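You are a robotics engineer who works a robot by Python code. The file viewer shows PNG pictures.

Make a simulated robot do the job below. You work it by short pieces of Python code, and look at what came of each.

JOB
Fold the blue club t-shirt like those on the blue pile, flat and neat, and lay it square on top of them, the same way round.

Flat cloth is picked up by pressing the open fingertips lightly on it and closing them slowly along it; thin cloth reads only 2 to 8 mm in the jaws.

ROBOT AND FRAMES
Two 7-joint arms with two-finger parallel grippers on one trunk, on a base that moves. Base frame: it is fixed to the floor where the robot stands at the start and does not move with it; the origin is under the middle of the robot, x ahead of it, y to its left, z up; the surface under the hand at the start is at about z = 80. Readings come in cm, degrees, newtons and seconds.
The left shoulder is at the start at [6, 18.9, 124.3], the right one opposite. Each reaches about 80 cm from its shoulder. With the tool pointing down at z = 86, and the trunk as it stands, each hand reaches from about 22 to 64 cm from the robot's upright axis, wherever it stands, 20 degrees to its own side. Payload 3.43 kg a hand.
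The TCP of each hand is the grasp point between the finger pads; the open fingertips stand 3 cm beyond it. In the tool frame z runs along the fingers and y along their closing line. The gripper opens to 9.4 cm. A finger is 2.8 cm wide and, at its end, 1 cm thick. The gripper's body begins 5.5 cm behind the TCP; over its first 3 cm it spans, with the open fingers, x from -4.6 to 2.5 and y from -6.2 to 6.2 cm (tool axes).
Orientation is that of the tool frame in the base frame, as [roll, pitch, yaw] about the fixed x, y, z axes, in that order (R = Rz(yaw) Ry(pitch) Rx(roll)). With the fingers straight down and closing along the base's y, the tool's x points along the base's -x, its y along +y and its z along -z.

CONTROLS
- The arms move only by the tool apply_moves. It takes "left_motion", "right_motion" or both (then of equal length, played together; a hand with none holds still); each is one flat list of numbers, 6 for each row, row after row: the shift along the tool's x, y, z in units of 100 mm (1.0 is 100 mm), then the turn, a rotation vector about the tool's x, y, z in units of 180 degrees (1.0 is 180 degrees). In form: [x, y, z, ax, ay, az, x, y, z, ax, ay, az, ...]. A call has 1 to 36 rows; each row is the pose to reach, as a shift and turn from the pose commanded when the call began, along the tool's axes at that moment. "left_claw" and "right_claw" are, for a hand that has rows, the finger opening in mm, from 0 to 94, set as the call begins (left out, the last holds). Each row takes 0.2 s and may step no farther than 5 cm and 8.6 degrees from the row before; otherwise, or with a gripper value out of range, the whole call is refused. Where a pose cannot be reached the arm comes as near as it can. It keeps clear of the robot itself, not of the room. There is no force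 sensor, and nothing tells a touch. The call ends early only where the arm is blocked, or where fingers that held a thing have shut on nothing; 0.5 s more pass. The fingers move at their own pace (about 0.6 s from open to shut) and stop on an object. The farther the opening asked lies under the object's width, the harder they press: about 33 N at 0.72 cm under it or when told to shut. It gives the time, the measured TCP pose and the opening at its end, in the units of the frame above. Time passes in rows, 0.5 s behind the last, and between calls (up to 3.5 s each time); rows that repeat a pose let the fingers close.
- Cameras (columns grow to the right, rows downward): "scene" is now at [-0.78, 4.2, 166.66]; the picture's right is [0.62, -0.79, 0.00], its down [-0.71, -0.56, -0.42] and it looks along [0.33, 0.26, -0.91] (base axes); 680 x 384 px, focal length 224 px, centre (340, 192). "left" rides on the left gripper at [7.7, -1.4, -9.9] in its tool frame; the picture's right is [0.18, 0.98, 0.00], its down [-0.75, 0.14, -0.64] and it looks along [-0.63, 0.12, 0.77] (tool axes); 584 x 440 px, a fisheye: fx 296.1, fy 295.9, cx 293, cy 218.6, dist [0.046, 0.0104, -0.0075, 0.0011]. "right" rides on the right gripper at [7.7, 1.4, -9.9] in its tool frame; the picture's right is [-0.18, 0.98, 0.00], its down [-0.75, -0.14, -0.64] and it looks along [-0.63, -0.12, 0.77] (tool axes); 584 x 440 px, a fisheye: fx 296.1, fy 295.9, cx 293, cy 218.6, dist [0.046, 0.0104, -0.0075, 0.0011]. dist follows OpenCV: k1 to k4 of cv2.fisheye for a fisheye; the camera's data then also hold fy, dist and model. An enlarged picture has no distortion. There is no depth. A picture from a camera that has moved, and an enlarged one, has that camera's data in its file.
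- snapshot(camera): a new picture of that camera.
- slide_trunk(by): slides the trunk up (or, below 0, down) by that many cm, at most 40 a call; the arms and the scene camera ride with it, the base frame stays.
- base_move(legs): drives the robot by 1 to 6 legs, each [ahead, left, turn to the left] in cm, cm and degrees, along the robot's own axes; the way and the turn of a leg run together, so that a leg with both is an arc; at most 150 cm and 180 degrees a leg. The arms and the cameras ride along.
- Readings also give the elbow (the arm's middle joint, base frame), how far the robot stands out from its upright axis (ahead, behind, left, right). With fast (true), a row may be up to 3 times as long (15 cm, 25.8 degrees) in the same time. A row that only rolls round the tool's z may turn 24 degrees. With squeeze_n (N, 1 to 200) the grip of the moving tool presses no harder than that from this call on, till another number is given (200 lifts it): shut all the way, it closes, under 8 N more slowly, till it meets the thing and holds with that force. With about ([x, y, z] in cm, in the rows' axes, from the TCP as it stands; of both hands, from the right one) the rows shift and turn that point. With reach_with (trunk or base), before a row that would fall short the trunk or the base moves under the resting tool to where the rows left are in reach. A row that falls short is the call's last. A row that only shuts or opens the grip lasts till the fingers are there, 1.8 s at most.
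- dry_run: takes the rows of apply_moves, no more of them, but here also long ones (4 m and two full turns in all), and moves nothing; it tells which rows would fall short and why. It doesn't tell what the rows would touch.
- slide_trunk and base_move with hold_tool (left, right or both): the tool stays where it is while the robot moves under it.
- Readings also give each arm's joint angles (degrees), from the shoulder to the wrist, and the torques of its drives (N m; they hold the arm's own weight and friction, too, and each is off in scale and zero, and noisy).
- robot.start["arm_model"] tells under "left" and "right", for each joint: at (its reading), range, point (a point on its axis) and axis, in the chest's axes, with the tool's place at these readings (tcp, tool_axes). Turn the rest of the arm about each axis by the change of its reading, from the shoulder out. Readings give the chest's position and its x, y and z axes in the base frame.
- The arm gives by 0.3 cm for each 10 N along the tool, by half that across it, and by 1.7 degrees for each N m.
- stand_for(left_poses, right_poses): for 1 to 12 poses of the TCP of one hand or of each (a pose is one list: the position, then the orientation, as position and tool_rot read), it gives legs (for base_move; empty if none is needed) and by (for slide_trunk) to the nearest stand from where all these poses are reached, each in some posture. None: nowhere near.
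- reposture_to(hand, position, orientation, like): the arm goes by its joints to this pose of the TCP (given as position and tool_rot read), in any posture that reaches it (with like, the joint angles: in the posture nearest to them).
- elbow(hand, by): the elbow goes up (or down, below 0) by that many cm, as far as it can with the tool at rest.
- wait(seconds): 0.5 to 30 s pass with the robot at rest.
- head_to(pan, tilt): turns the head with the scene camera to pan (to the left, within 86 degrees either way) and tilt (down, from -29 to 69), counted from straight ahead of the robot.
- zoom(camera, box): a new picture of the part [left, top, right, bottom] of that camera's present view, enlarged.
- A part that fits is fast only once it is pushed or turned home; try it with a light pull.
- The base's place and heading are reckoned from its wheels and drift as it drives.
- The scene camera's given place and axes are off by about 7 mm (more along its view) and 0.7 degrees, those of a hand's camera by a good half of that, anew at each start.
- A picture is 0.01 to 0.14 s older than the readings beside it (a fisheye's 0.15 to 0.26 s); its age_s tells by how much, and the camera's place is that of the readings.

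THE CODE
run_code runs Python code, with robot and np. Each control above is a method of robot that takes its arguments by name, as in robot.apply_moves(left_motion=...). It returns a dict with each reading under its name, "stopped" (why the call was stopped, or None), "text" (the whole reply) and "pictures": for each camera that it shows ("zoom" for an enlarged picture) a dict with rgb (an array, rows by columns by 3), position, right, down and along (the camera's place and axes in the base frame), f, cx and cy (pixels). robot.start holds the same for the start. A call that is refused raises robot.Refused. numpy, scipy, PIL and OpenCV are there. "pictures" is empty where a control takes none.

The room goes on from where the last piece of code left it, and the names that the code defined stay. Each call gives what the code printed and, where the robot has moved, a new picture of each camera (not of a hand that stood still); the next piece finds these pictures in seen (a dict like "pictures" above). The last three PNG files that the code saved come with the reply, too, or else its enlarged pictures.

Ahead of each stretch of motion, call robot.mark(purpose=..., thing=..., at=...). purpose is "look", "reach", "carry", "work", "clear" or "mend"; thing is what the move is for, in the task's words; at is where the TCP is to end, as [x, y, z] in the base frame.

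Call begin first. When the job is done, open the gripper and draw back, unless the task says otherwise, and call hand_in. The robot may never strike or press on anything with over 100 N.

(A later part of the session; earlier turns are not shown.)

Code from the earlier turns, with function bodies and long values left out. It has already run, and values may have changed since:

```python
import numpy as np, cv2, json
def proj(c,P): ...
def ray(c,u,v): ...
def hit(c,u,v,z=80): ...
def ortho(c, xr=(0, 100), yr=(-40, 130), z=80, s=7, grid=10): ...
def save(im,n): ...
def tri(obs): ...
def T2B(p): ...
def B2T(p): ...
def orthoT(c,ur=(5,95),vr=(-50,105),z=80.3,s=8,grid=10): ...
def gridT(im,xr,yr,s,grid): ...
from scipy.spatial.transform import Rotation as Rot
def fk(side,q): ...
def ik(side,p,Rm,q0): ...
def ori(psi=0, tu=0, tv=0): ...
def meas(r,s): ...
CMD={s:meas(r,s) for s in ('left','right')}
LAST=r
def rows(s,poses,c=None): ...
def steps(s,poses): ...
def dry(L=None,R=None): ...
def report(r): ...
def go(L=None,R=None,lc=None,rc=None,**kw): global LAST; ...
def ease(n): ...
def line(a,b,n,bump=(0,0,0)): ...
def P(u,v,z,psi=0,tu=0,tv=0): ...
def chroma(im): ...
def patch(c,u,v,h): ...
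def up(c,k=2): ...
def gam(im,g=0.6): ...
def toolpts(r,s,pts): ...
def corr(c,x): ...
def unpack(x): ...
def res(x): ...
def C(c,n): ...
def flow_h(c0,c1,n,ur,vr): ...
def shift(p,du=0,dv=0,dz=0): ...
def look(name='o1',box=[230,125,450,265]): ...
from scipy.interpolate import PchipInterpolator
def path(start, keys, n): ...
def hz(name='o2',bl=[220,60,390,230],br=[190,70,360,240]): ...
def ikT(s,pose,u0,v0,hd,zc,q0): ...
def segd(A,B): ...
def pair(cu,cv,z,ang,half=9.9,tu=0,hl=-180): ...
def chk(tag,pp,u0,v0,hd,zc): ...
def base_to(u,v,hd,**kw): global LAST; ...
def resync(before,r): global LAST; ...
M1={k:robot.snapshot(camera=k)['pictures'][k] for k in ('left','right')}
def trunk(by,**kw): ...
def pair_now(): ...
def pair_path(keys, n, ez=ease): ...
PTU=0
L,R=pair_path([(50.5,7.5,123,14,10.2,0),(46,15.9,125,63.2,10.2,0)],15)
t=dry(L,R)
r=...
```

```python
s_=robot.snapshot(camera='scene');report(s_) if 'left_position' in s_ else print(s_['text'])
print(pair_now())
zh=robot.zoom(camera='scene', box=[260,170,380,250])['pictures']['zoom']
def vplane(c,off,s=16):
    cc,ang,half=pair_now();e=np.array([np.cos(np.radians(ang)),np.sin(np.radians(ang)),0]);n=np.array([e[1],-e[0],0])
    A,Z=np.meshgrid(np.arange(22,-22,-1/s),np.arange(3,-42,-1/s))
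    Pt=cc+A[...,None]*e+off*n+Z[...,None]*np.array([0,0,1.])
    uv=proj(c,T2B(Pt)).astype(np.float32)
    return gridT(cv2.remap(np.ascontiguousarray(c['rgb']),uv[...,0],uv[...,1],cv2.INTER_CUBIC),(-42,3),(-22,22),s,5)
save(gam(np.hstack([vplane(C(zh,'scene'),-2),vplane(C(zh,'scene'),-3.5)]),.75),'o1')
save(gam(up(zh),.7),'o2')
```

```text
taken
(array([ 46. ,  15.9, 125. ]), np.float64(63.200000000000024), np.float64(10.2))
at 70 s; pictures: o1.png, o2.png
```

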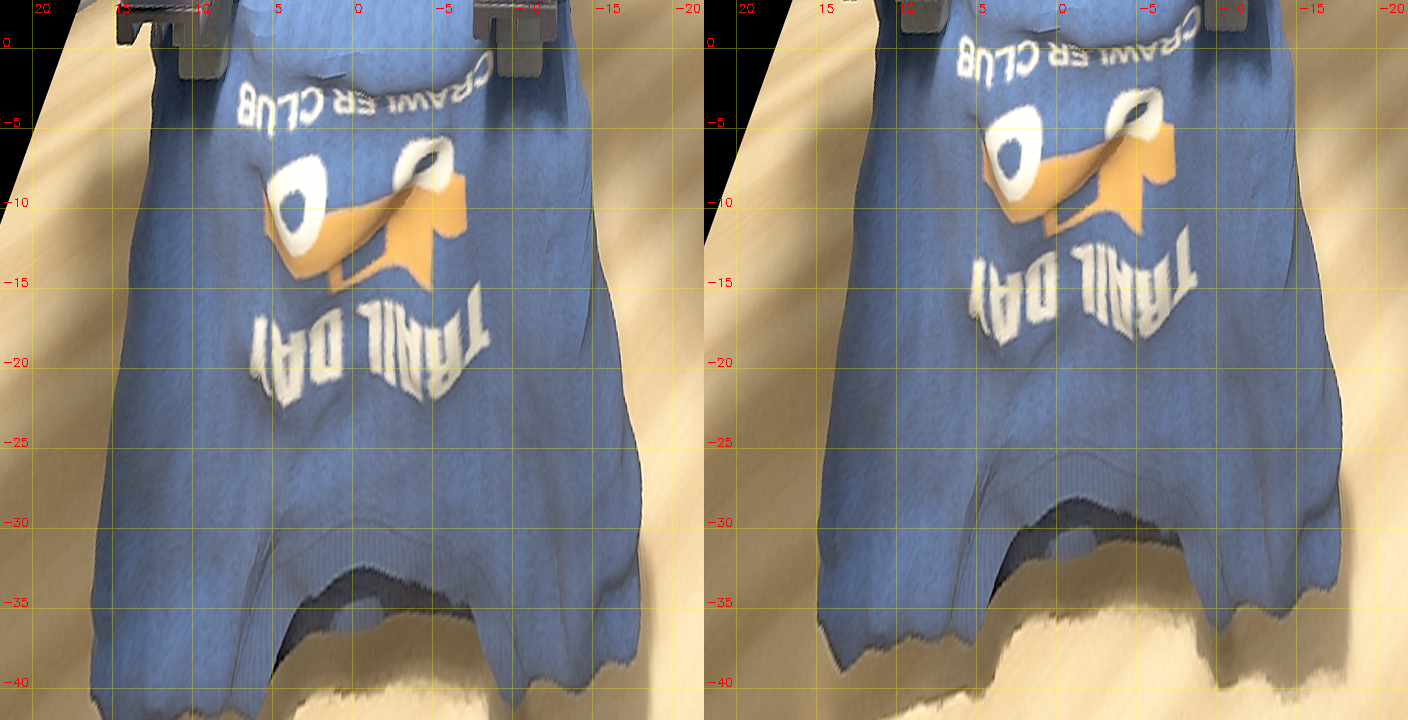

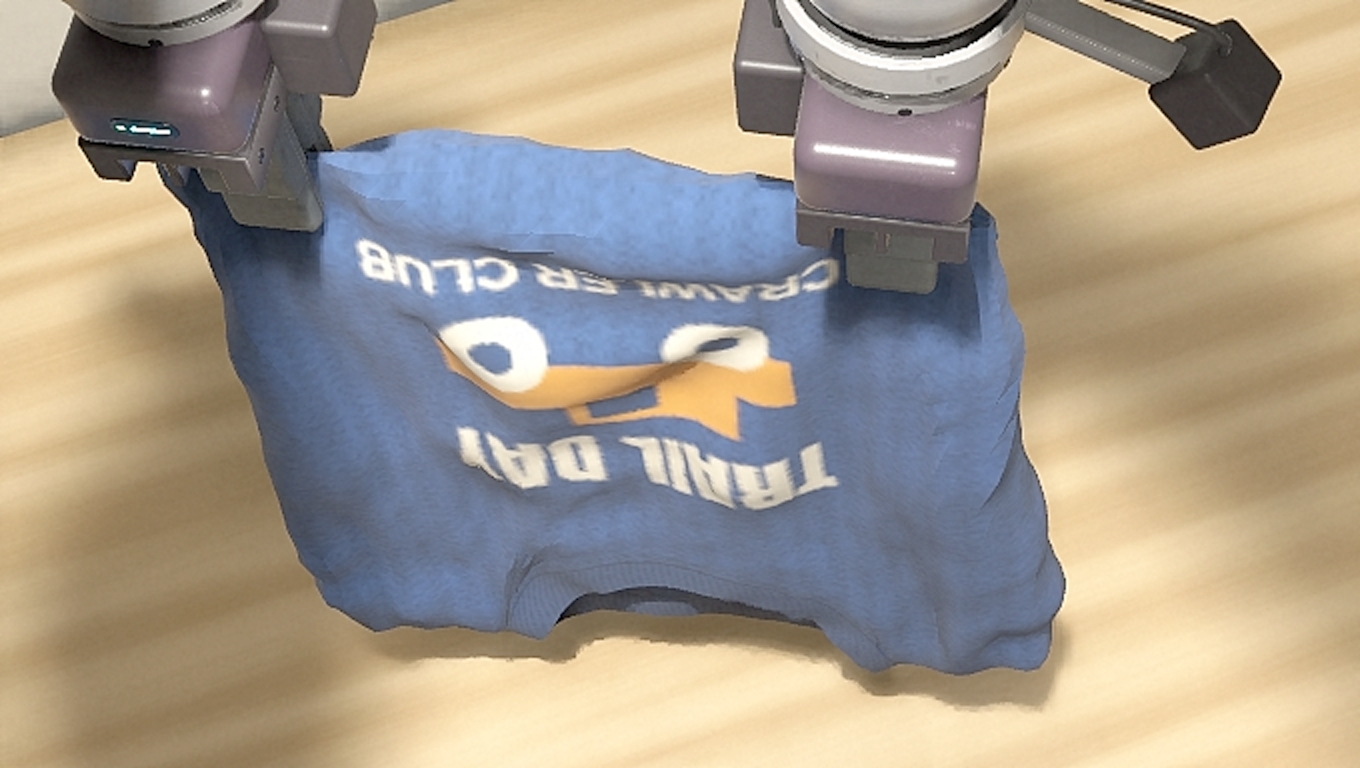

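```python
def pair(cu,cv,z,ang,half=10.2,tu=0,beta=0,hl=-180):
    d=half*np.array([np.cos(np.radians(ang)),np.sin(np.radians(ang))])
    B=Rot.from_euler('y',-beta,degrees=True).as_matrix();A=Rot.from_euler('z',ang-90,degrees=True).as_matrix()
    l=A@ori(hl+90,tu)@B;r_=A@ori(90,tu)@B
    return (np.array([cu+d[0],cv+d[1],z]),l),(np.array([cu-d[0],cv-d[1],z]),r_)
PTU=0;PB=0
def pair_path(keys,n,ez=ease):
    c,ang,half=pair_now();K=np.array([[*c,ang,half,PTU,PB]]+[list(k) for k in keys],float)
    d=np.r_[0,np.cumsum(np.linalg.norm(np.diff(K[:,:3],axis=0),axis=1)+.15*np.abs(np.diff(K[:,3]))+.02*np.abs(np.diff(K[:,6]))+1e-3)];d/=d[-1]
    f=PchipInterpolator(d,K);pp=[pair(*f(t)) for t in ez(n)]
    return [p[0] for p in pp],[p[1] for p in pp]
a,b=pair(46,15.9,125,63.2);print(np.abs(a[1]-CMD['left'][1]).max(),np.abs(b[1]-CMD['right'][1]).max())
robot.mark(purpose='mend',thing='blue club t-shirt',at=list(T2B(CMD['left'][0])))
L,R=pair_path([(46,15.9,125,63.2,10.6,0,24)],7)
print(L[-1][1][:,2],R[-1][1][:,2])
t=dry(L,R)
if 'every row' in t['text']:
    r=go(L,R);PB=24
    zh2=robot.zoom(camera='scene', box=[260,170,380,250])['pictures']['zoom']
    save(gam(np.hstack([vplane(C(zh,'scene'),-3.3),vplane(C(zh2,'scene'),-3.3)]),.75),'o1')
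    save(gam(up(zh2),.7),'o2')
```

```text
0.0 3.3306690738754696e-16
[-0.18338842 -0.36304736 -0.91354546] [ 0.18338842  0.36304736 -0.91354546]
L 7 (np.float64(0.07), np.float64(4.27))
R 7 (np.float64(0.07), np.float64(4.27))
every row is in reach
left [ 50.57  25.27 125.2 ] err [-0.21 -0.09  0.2 ] [0.  0.1 0.1] w 0.73 q [17.4, 1.7, 48.6, 95.2, 29.9, 48.4, -135.8] tq [-0.18, -9.51, -9.15, -3.31, 0.2, 0.47, 0.19]
right [ 41.06   6.35 125.13] err [-0.16 -0.08  0.13] [ 0.2  0.3 -0. ] w 0.8 q [-19.7, 16.3, 17.2, 123.9, 62.4, 24.7, -122.6] tq [0.05, -8.69, -7.52, -3.84, 0.01, 0.41, -0.16]
stopped None t 71.9 chest [  8.91  19.37 140.99] [0.75, 21.42, 1.2]
at 72 s; pictures: scene, right, left, o1.png, o2.png
```

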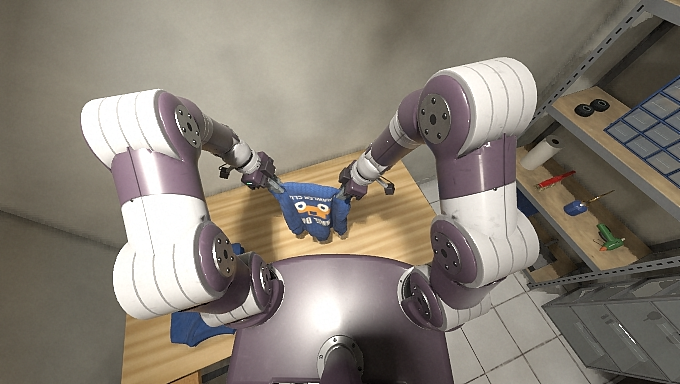

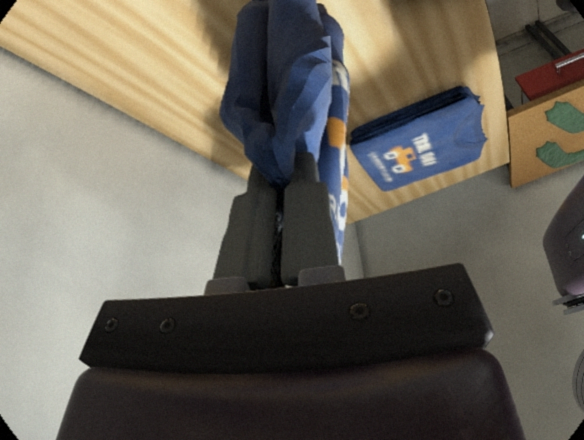

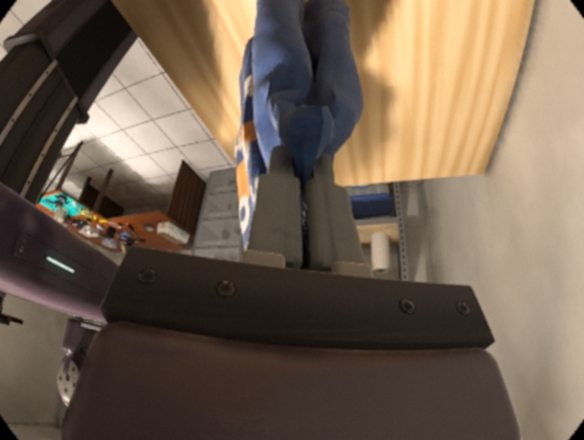

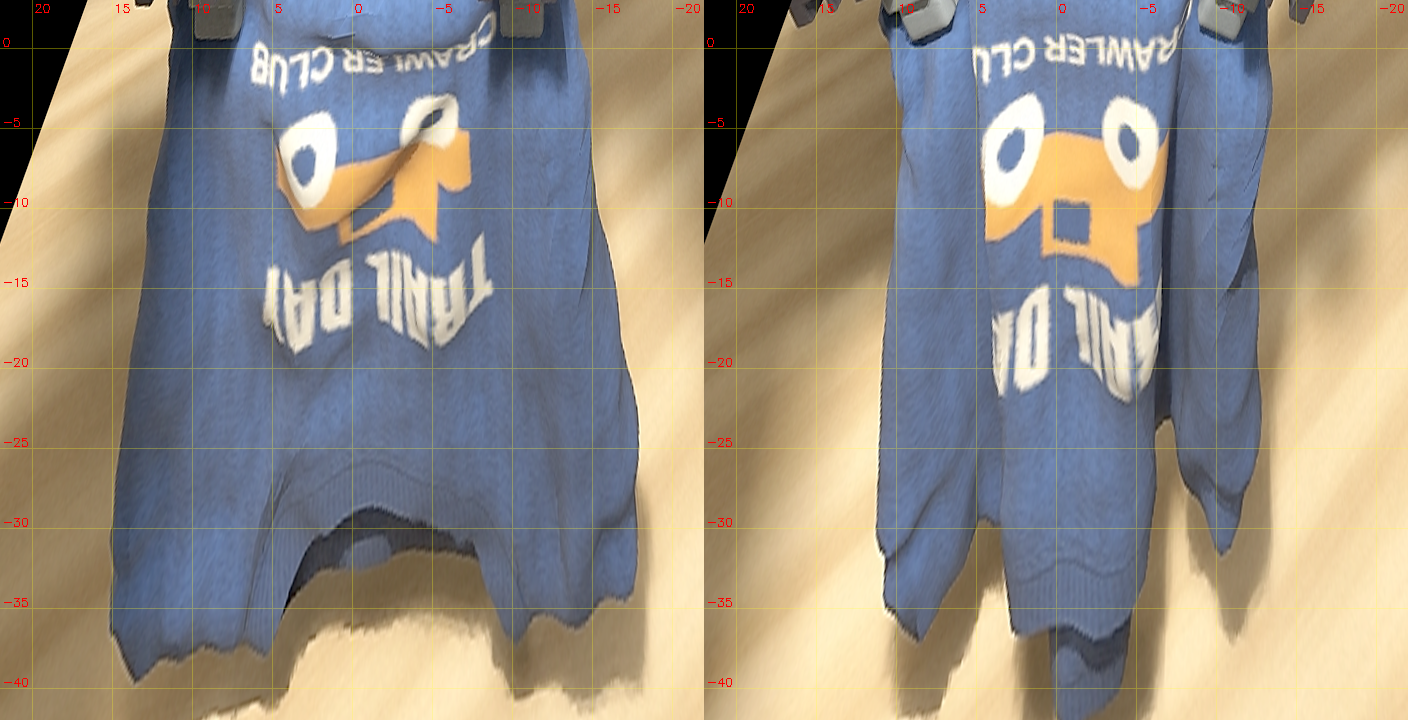

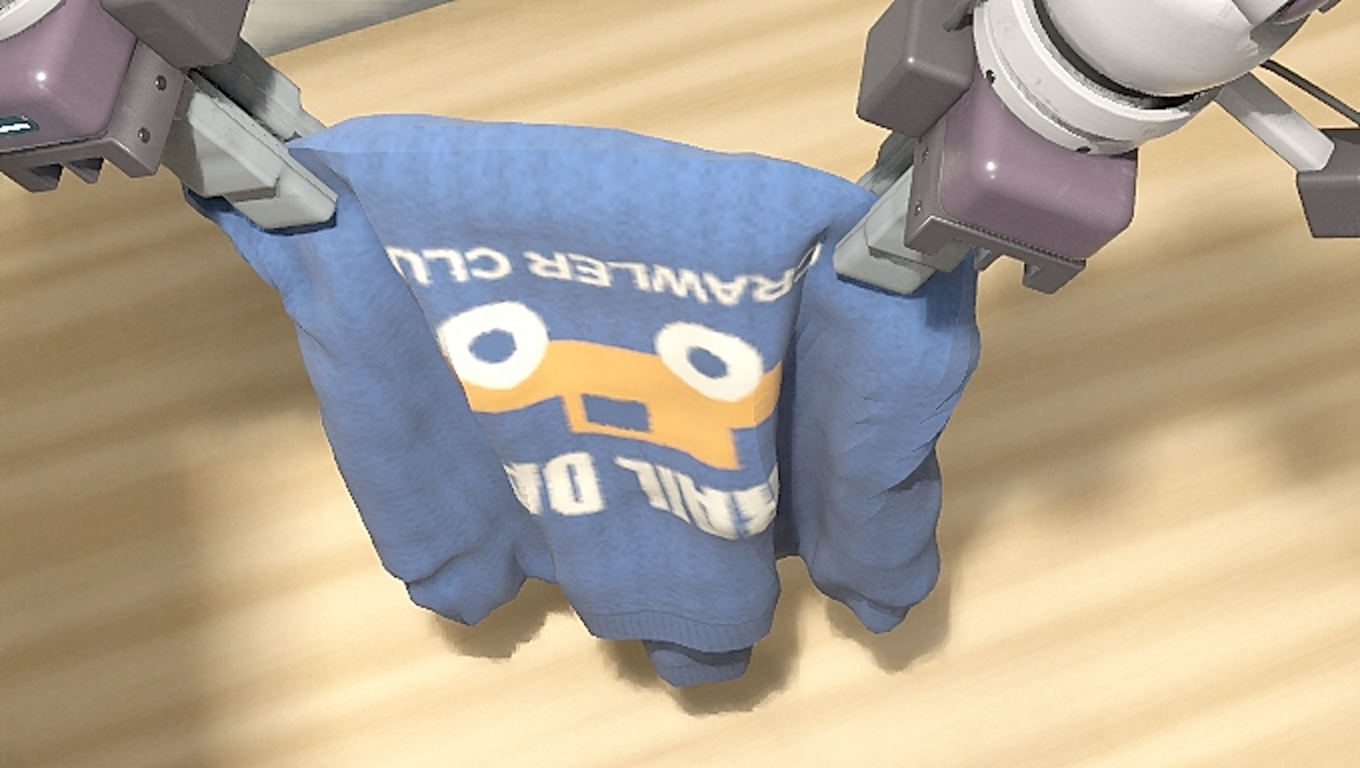

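```python
L,R=pair_path([(46,15.9,125,63.2,10.5,0,6)],8)
r=go(L,R);PB=6
zh3=robot.zoom(camera='scene', box=[260,170,380,250])['pictures']['zoom']
save(gam(np.hstack([vplane(C(zh,'scene'),-3.3),vplane(C(zh3,'scene'),-3.3)]),.75),'o1')
save(gam(up(zh3),.7),'o2');hz('o3',[160,0,450,250],[130,0,420,250]);
```

```text
left [ 50.51  25.19 125.2 ] err [-0.23 -0.08  0.2 ] [-0.1 -0.2 -0.1] w 0.73 q [6.8, -2.8, 46.9, 101.0, 10.0, 36.4, -110.7] tq [-0.21, -9.14, -8.7, -3.21, 0.07, 0.03, 0.09]
right [ 41.23   6.47 125.2 ] err [-0.04 -0.06  0.2 ] [-0.  -0.1 -0.2] w 0.8 q [-29.8, 25.1, 2.3, 124.6, 11.4, 24.8, -64.5] tq [0.14, -10.13, -6.86, -3.92, 0.0, 0.07, -0.24]
stopped None t 74.5 chest [  8.91  19.39 140.99] [0.74, 21.42, 1.2]
at 75 s; pictures: scene, right, left, o1.png, o2.png, o3.png
```

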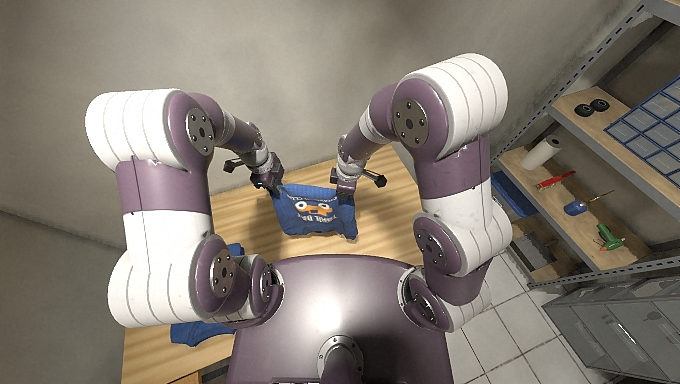

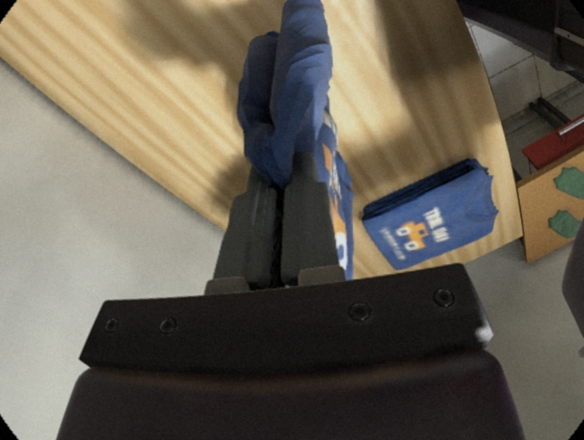

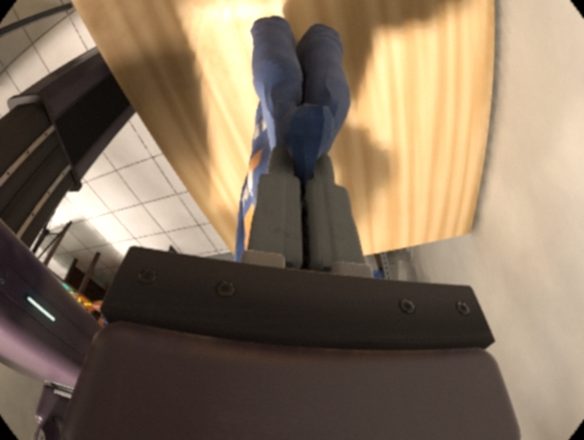

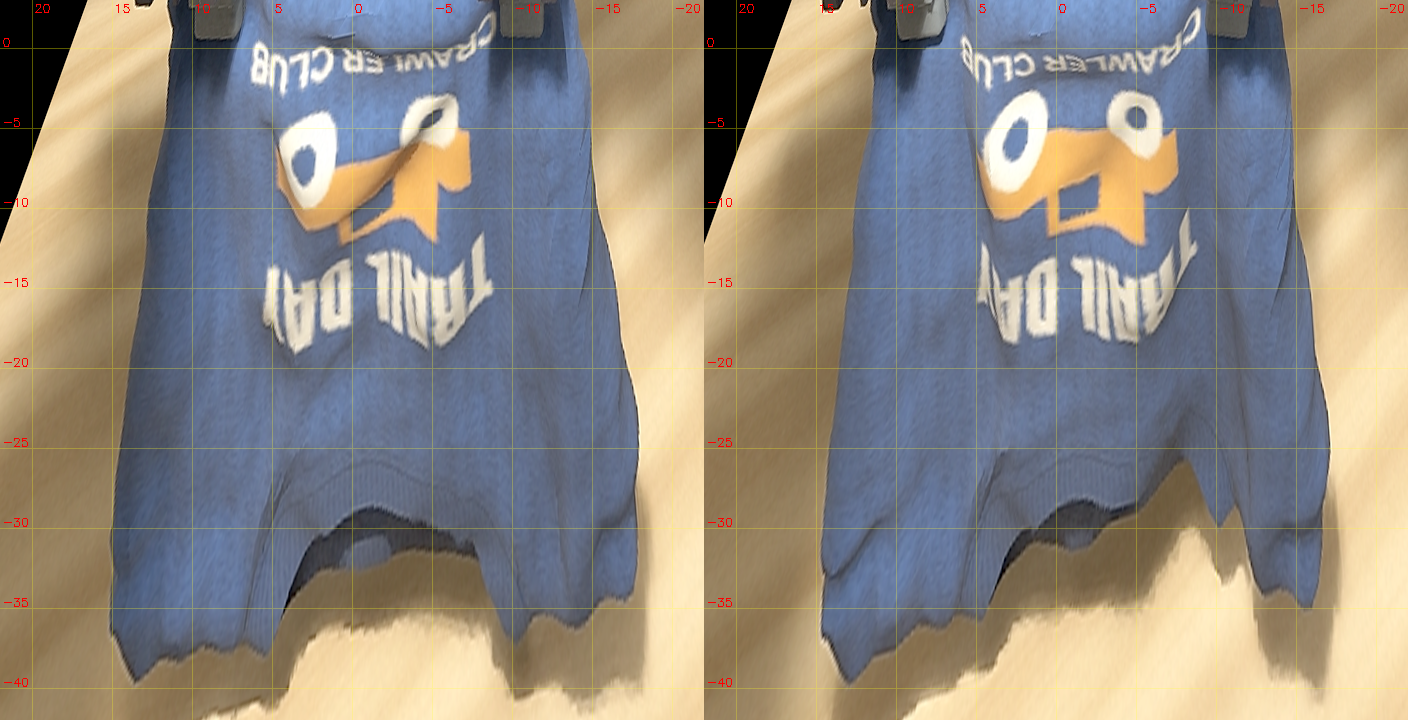

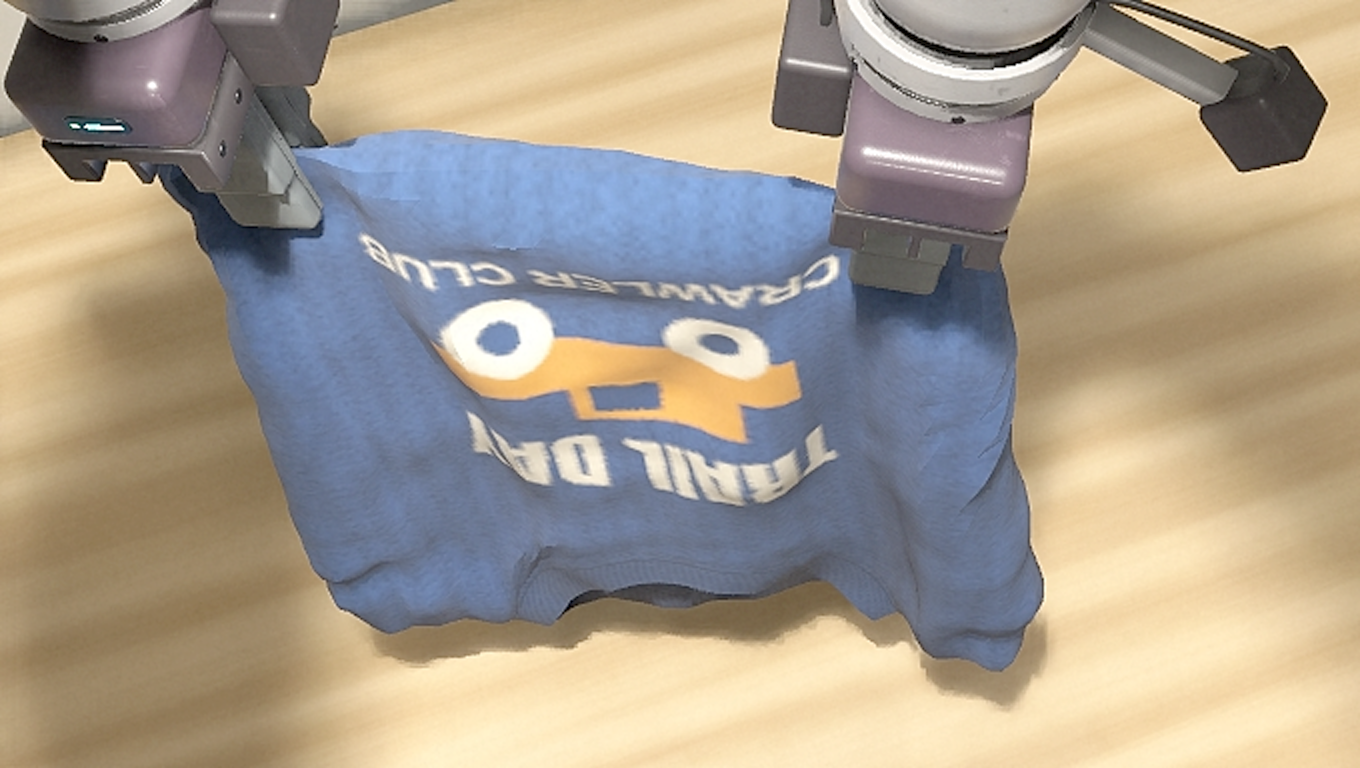

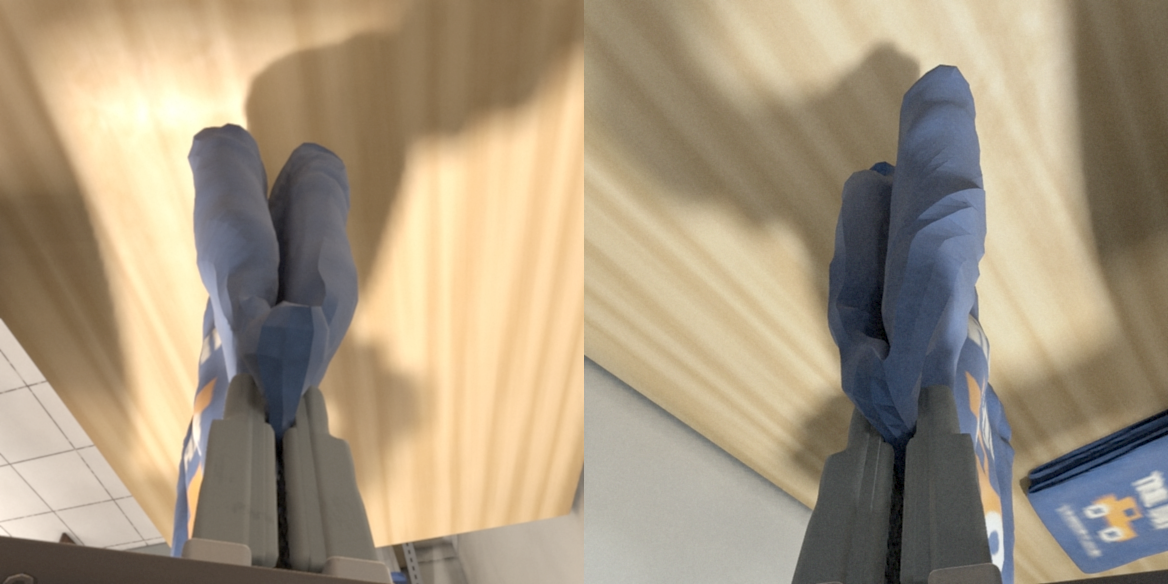

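```python
robot.mark(purpose='carry',thing='blue club t-shirt',at=list(T2B([52.5,75.5,88.8])))
r=base_to(-3,44,5)
print(pair_now())
S9={k:robot.snapshot(camera=k)['pictures'][k] for k in ('left','right','scene')}
zz=robot.zoom(camera='scene', box=[130,150,420,300])['pictures']['zoom']
save(orthoT(C(zz,'scene'),ur=(10,92),vr=(20,105),z=80,s=10,grid=5),'o1')
save(np.hstack([orthoT(C(S9[k],k),ur=(10,65),vr=(42,92),z=84,s=12,grid=5) for k in ('left','right')]),'o2')
```

```text
left [ 32.41  66.64 125.21] err [-0.17 -0.17  0.2 ] [-0.  -0.2 -0.1] w 0.72 q [6.6, -2.6, 46.7, 100.8, 9.5, 36.8, -110.2] tq [-0.46, -8.78, -9.09, -3.61, 0.11, 0.13, 0.16]
right [ 32.03  45.68 125.24] err [-0.01 -0.07  0.2 ] [-0.  -0.1 -0.2] w 0.79 q [-29.8, 25.0, 2.3, 124.7, 11.5, 24.7, -64.7] tq [0.39, -9.76, -7.16, -4.04, -0.14, 0.11, -0.27]
stopped None t 77.8 chest [ -2.67  43.56 140.99] [-18.63, 38.84, 26.6]
base T [-2.5 43. ] 4.3 [42.0, 24.0, 32.0, 28.0]
(array([ 32.3093577 ,  56.27971046, 125.02451397]), np.float64(88.5295180618686), np.float64(10.532160708162994))
at 79 s; pictures: scene, right, left, o1.png, o2.png
```

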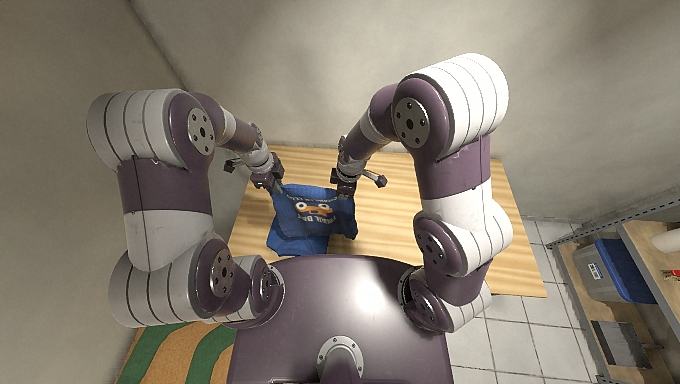

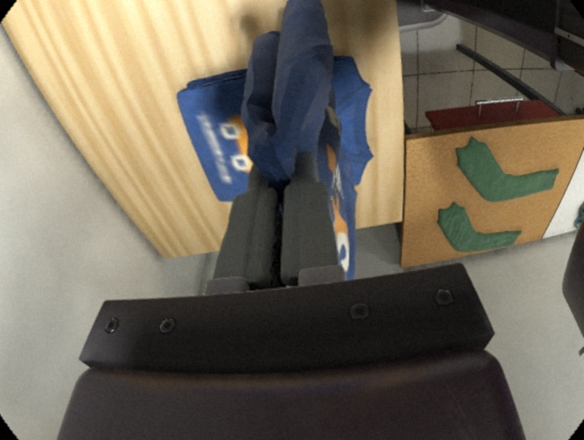

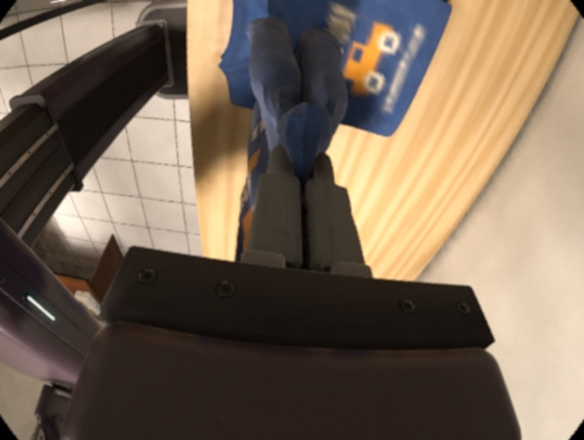

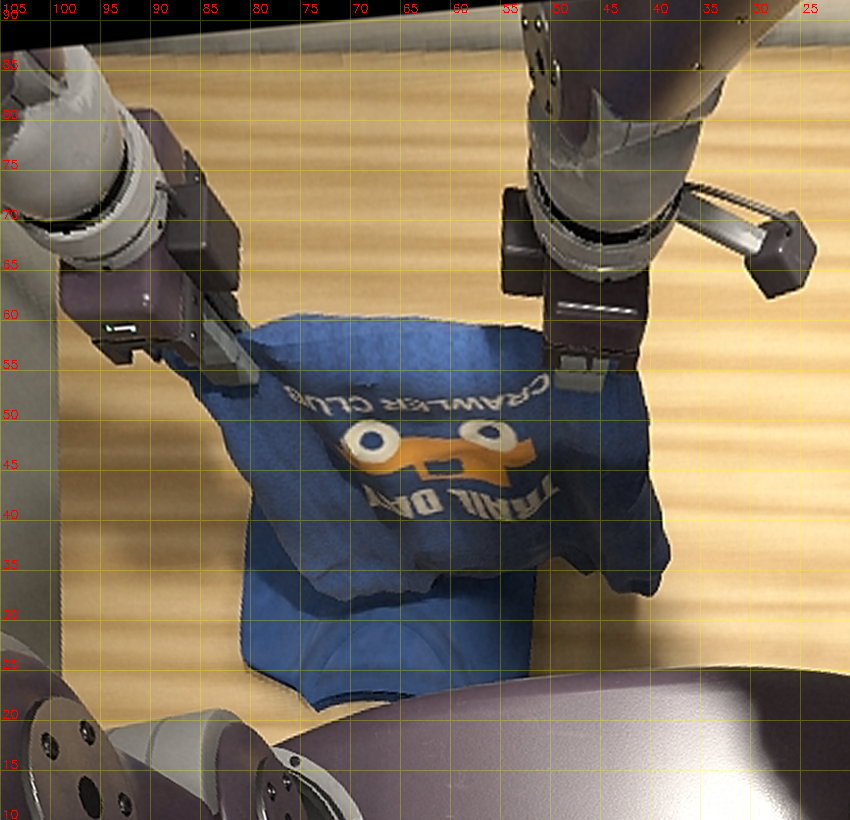

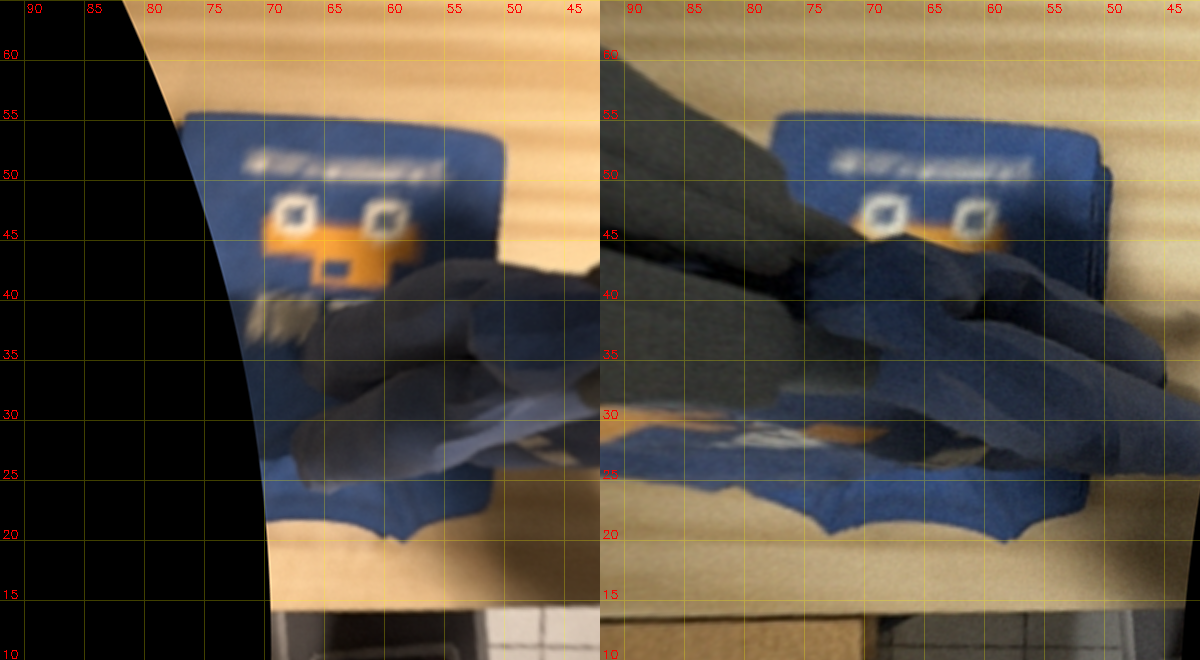

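```python
r=trunk(-10,hold_tool='both')
A_=87.3
keys0=[(24,62.5,125,A_,10.5,0,8),(18.7,65.8,123.3,A_,10.5,0,10)]
keys1=[(20.7,65.7,119.6,A_,10.5,0,10),(24.7,65.5,115.4,A_,10.5,0,10),(36,64.9,103.6,A_,10.5,0,9),(47.8,64.4,92.2,A_,10.4,0,4),(51.8,64.2,89.2,A_,10.3,0,1)]
L,R=pair_path(keys0+keys1,34)
t=dry(L,R)
```

```text
left [ 32.54  66.41 125.24] err [-0.17 -0.17  0.2 ] [-0.  -0.2 -0.1] w 0.72 q [6.5, -10.0, 36.9, 100.1, 6.9, 54.5, -106.4] tq [-0.2, -8.26, -8.42, -4.02, 0.1, -0.03, 0.12]
right [ 32.19  45.52 125.22] err [-0.01 -0.07  0.2 ] [-0.  -0.1 -0.2] w 0.79 q [-29.8, 14.4, -3.1, 120.9, 6.8, 44.3, -59.0] tq [-0.32, -8.36, -6.76, -4.89, -0.11, -0.07, -0.19]
stopped None t 82.3 chest [ -2.56  43.34 131.  ] [-18.63, 38.83, 26.6]
base T [-2.5 43. ] 4.3 [42.0, 24.0, 32.0, 28.0]
L 34 (np.float64(2.59), np.float64(0.82))
R 34 (np.float64(2.59), np.float64(0.82))
every row is in reach
at 83 s; pictures: scene
```

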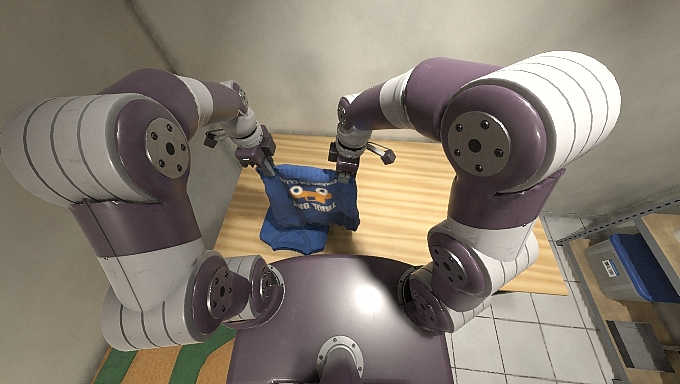

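```python
L,R=pair_path(keys0,11)
r=go(L,R);PB=10
S10={k:robot.snapshot(camera=k)['pictures'][k] for k in ('left','right')}
save(np.hstack([orthoT(C(S10[k],k),ur=(5,60),vr=(42,92),z=84,s=12,grid=5) for k in ('left','right')]),'o2')
zz=look('o1',[180,170,340,290])
```

```text
left [ 19.15  76.18 123.37] err [-0.04 -0.11  0.07] [-0.1 -0.1 -0.3] w 0.72 q [40.2, -6.4, 16.2, 130.4, 9.4, 47.5, -144.3] tq [-0.27, -5.51, -6.29, -3.71, 0.13, 0.17, 0.17]
right [ 18.24  55.36 123.41] err [0.04 0.05 0.11] [-0.  -0.2 -0. ] w 0.79 q [-59.4, 6.0, 9.5, 122.7, 7.0, 32.6, -29.2] tq [-0.49, -7.61, -6.91, -4.78, -0.1, -0.13, -0.2]
stopped None t 86.5 chest [ -2.64  43.4  131.34] [-18.63, 38.83, 26.6]
at 88 s; pictures: scene, right, left, o2.png, o1.png
```

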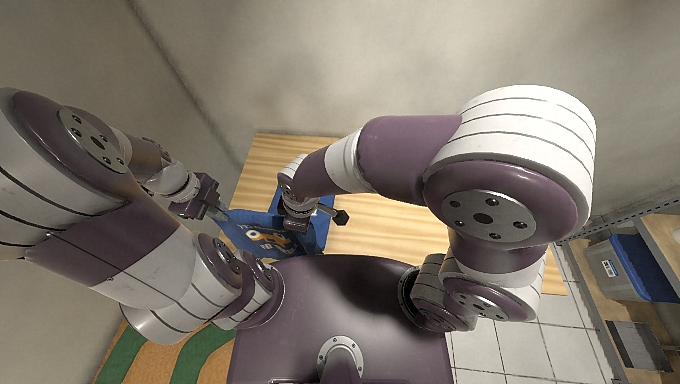

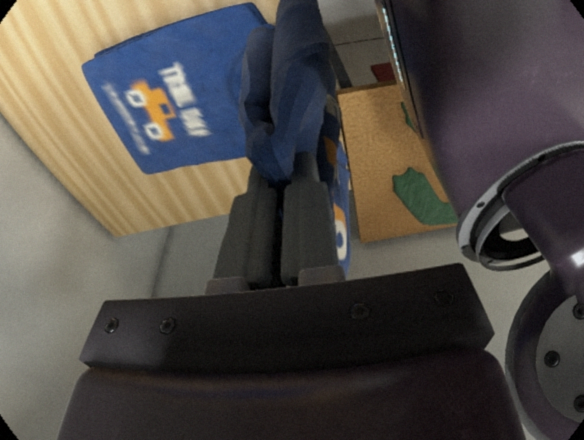

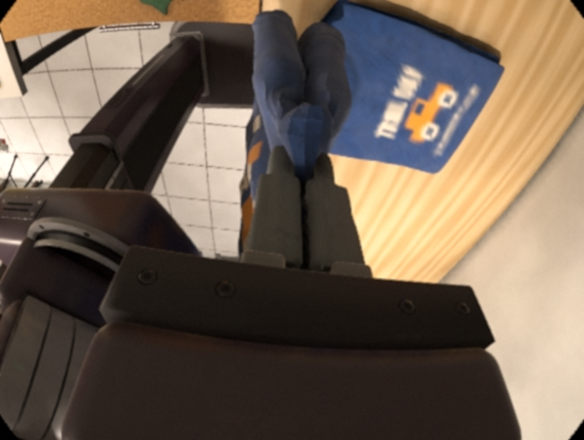

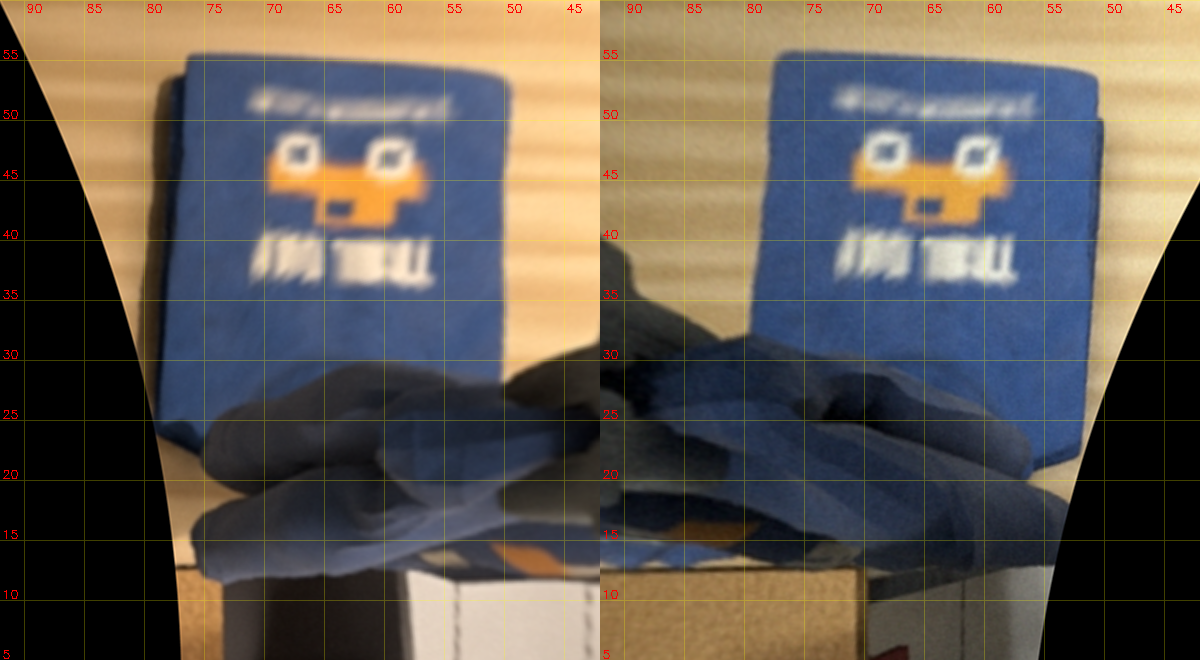

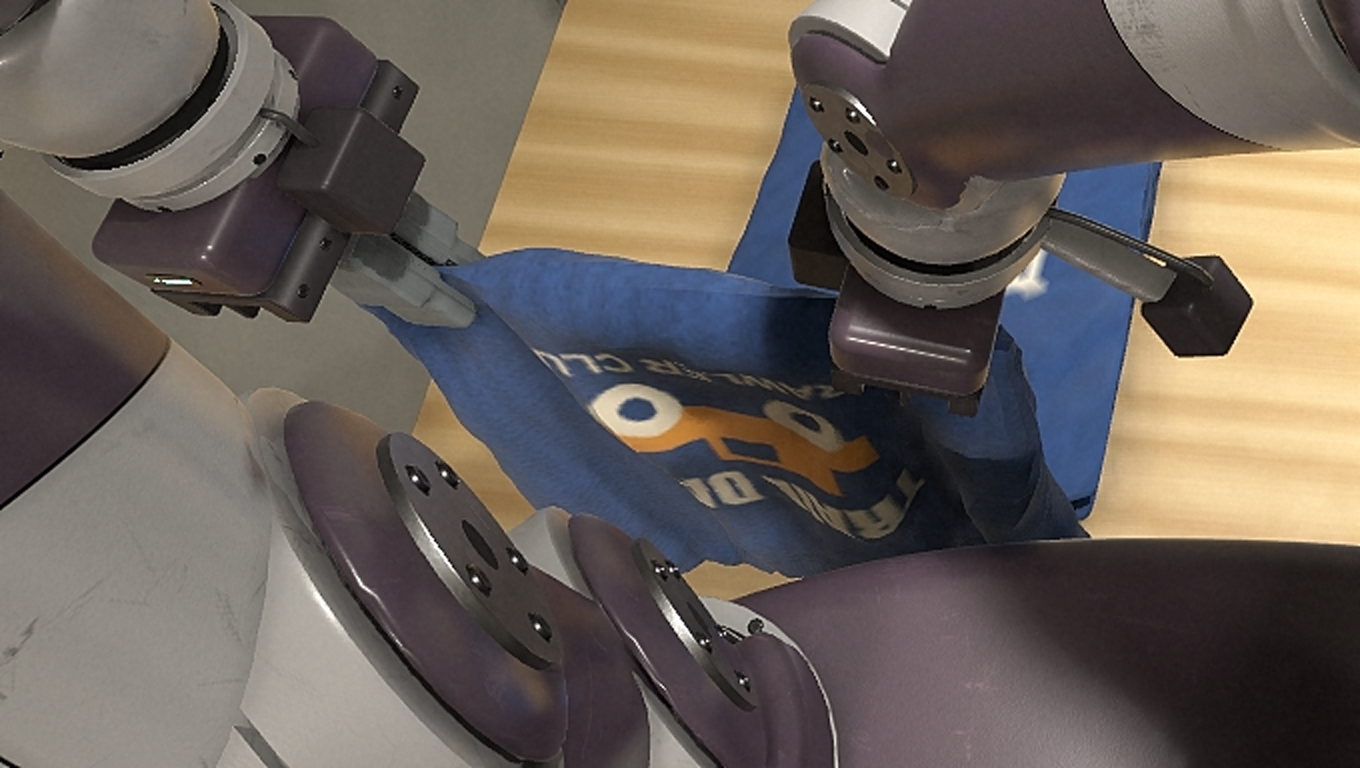

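```python
keys1=[(20.7,65.5,119.6,A_,10.5,0,10),(24.7,65.3,115.4,A_,10.5,0,10),(36,64.7,103.6,A_,10.5,0,9),(47.8,64.1,92.2,A_,10.4,0,4),(51.6,63.9,89.3,A_,10.3,0,1)]
L,R=pair_path(keys1,26)
r=go(L,R);PB=1
zz=look('o1',[200,140,380,270])
S11={k:robot.snapshot(camera=k)['pictures'][k] for k in ('left','right')}
save(orthoT(C(zz,'scene'),ur=(12,65),vr=(40,92),z=86,s=14,grid=5),'o2')
```

```text
left [52.09 73.98 89.49] err [ 0.   -0.21  0.19] [-0.  -0.3 -0.3] w 0.74 q [8.8, 83.6, 8.7, 48.8, 1.6, 38.8, -107.4] tq [-0.84, -18.4, -10.04, -3.94, 0.05, -0.16, 0.2]
right [51.22 53.6  89.47] err [ 0.11 -0.01  0.17] [ 0.2  0.1 -0.1] w 0.79 q [-27.0, 95.8, -1.2, 35.9, 1.3, 48.8, -56.7] tq [-0.06, -18.28, -9.68, -4.85, -0.22, -0.19, -0.19]
stopped None t 94.2 chest [ -2.4   43.42 131.35] [-18.63, 38.83, 26.6]
at 96 s; pictures: scene, right, left, o1.png, o2.png
```

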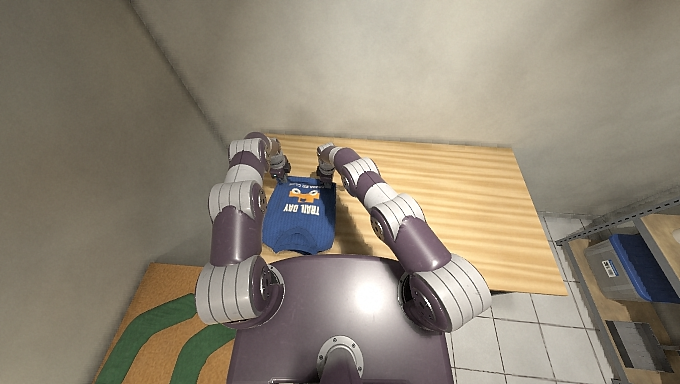

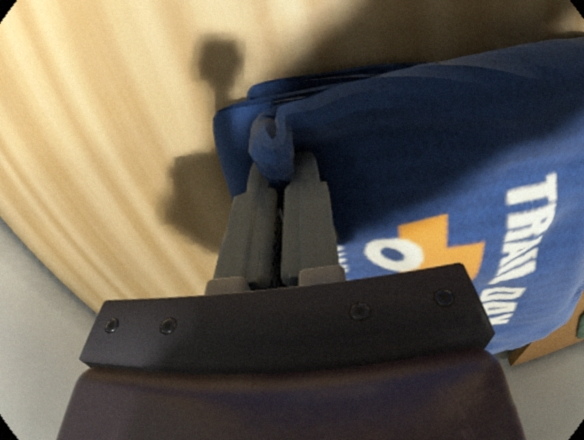

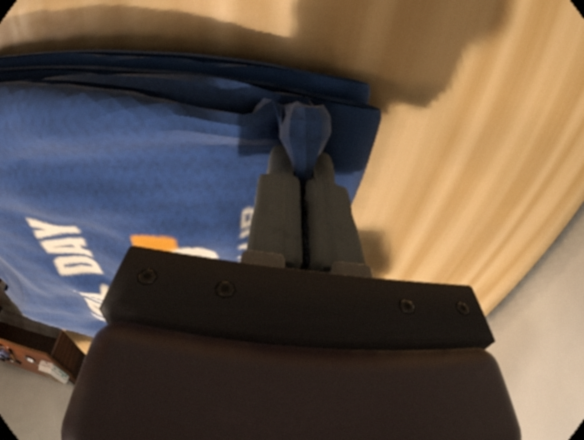

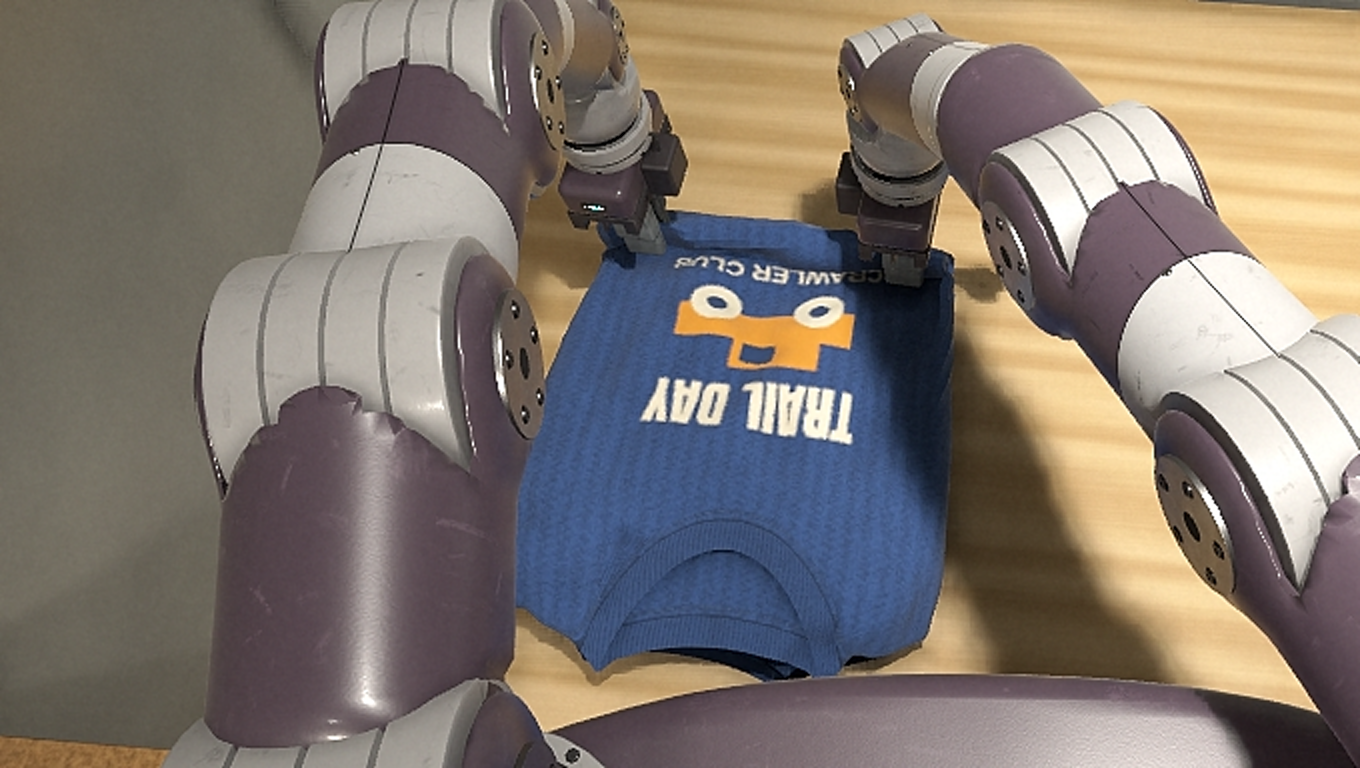

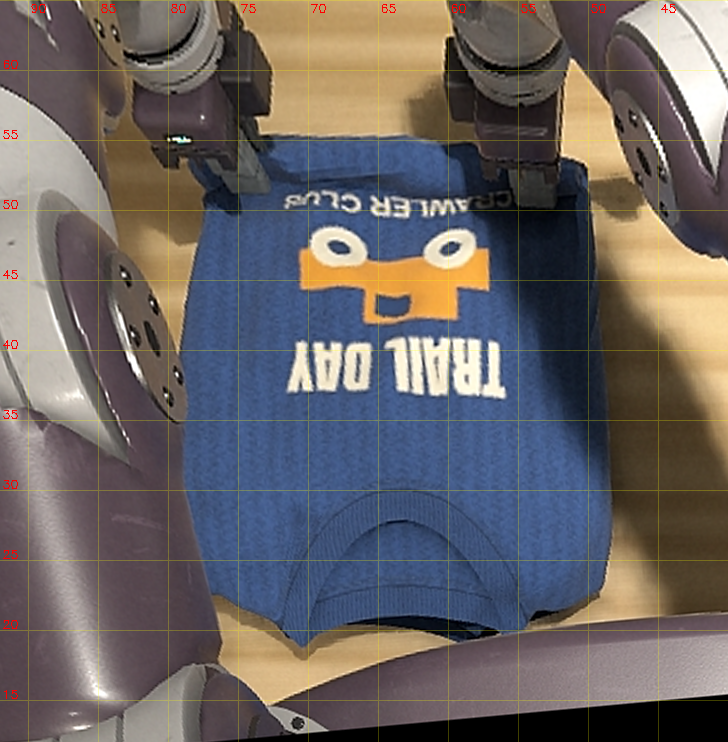

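```python
ea=robot.zoom(camera='left', box=[0,20,130,330])['pictures']['zoom']
eb=robot.zoom(camera='right', box=[450,10,584,330])['pictures']['zoom']
save(gam(np.hstack([ea['rgb'],eb['rgb']]),.7),'o1')
def comp(cs,n,**kw):
    out=None
    for c in cs:
        o=orthoT(C(c,n),grid=0,**kw)
        out=o if out is None else np.where((out.sum(2,keepdims=True)>0),out,o)
    return out
PILE=np.array([[20.4,72.9],[22.2,75],[24.3,79.3],[30,79.4],[42,77.9],[55.4,77],[55,63],[53.8,50],[38,50.5],[22.6,51.5],[21.6,55.5],[19.8,58.3],[21.6,65.5]])
def withpile(im,ur,vr,s):
    im=gridT(im,ur,vr,s,5);pts=np.stack([(vr[1]-PILE[:,1])*s,(ur[1]-PILE[:,0])*s],1).round().astype(np.int32)
    cv2.polylines(im,[pts],True,(255,0,255),1);return im
ur,vr=(12,62),(42,88)
save(np.hstack([withpile(gam(comp([S11['left'],ea],'left',ur=ur,vr=vr,z=85.5,s=13),.7),ur,vr,13),withpile(gam(comp([S11['right'],eb],'right',ur=ur,vr=vr,z=85.5,s=13),.7),ur,vr,13)]),'o2')
save(withpile(comp([zz],'scene',ur=ur,vr=vr,z=85.5,s=16),ur,vr,16),'o3')
```

```text
at 100 s; pictures: o1.png, o2.png, o3.png
```

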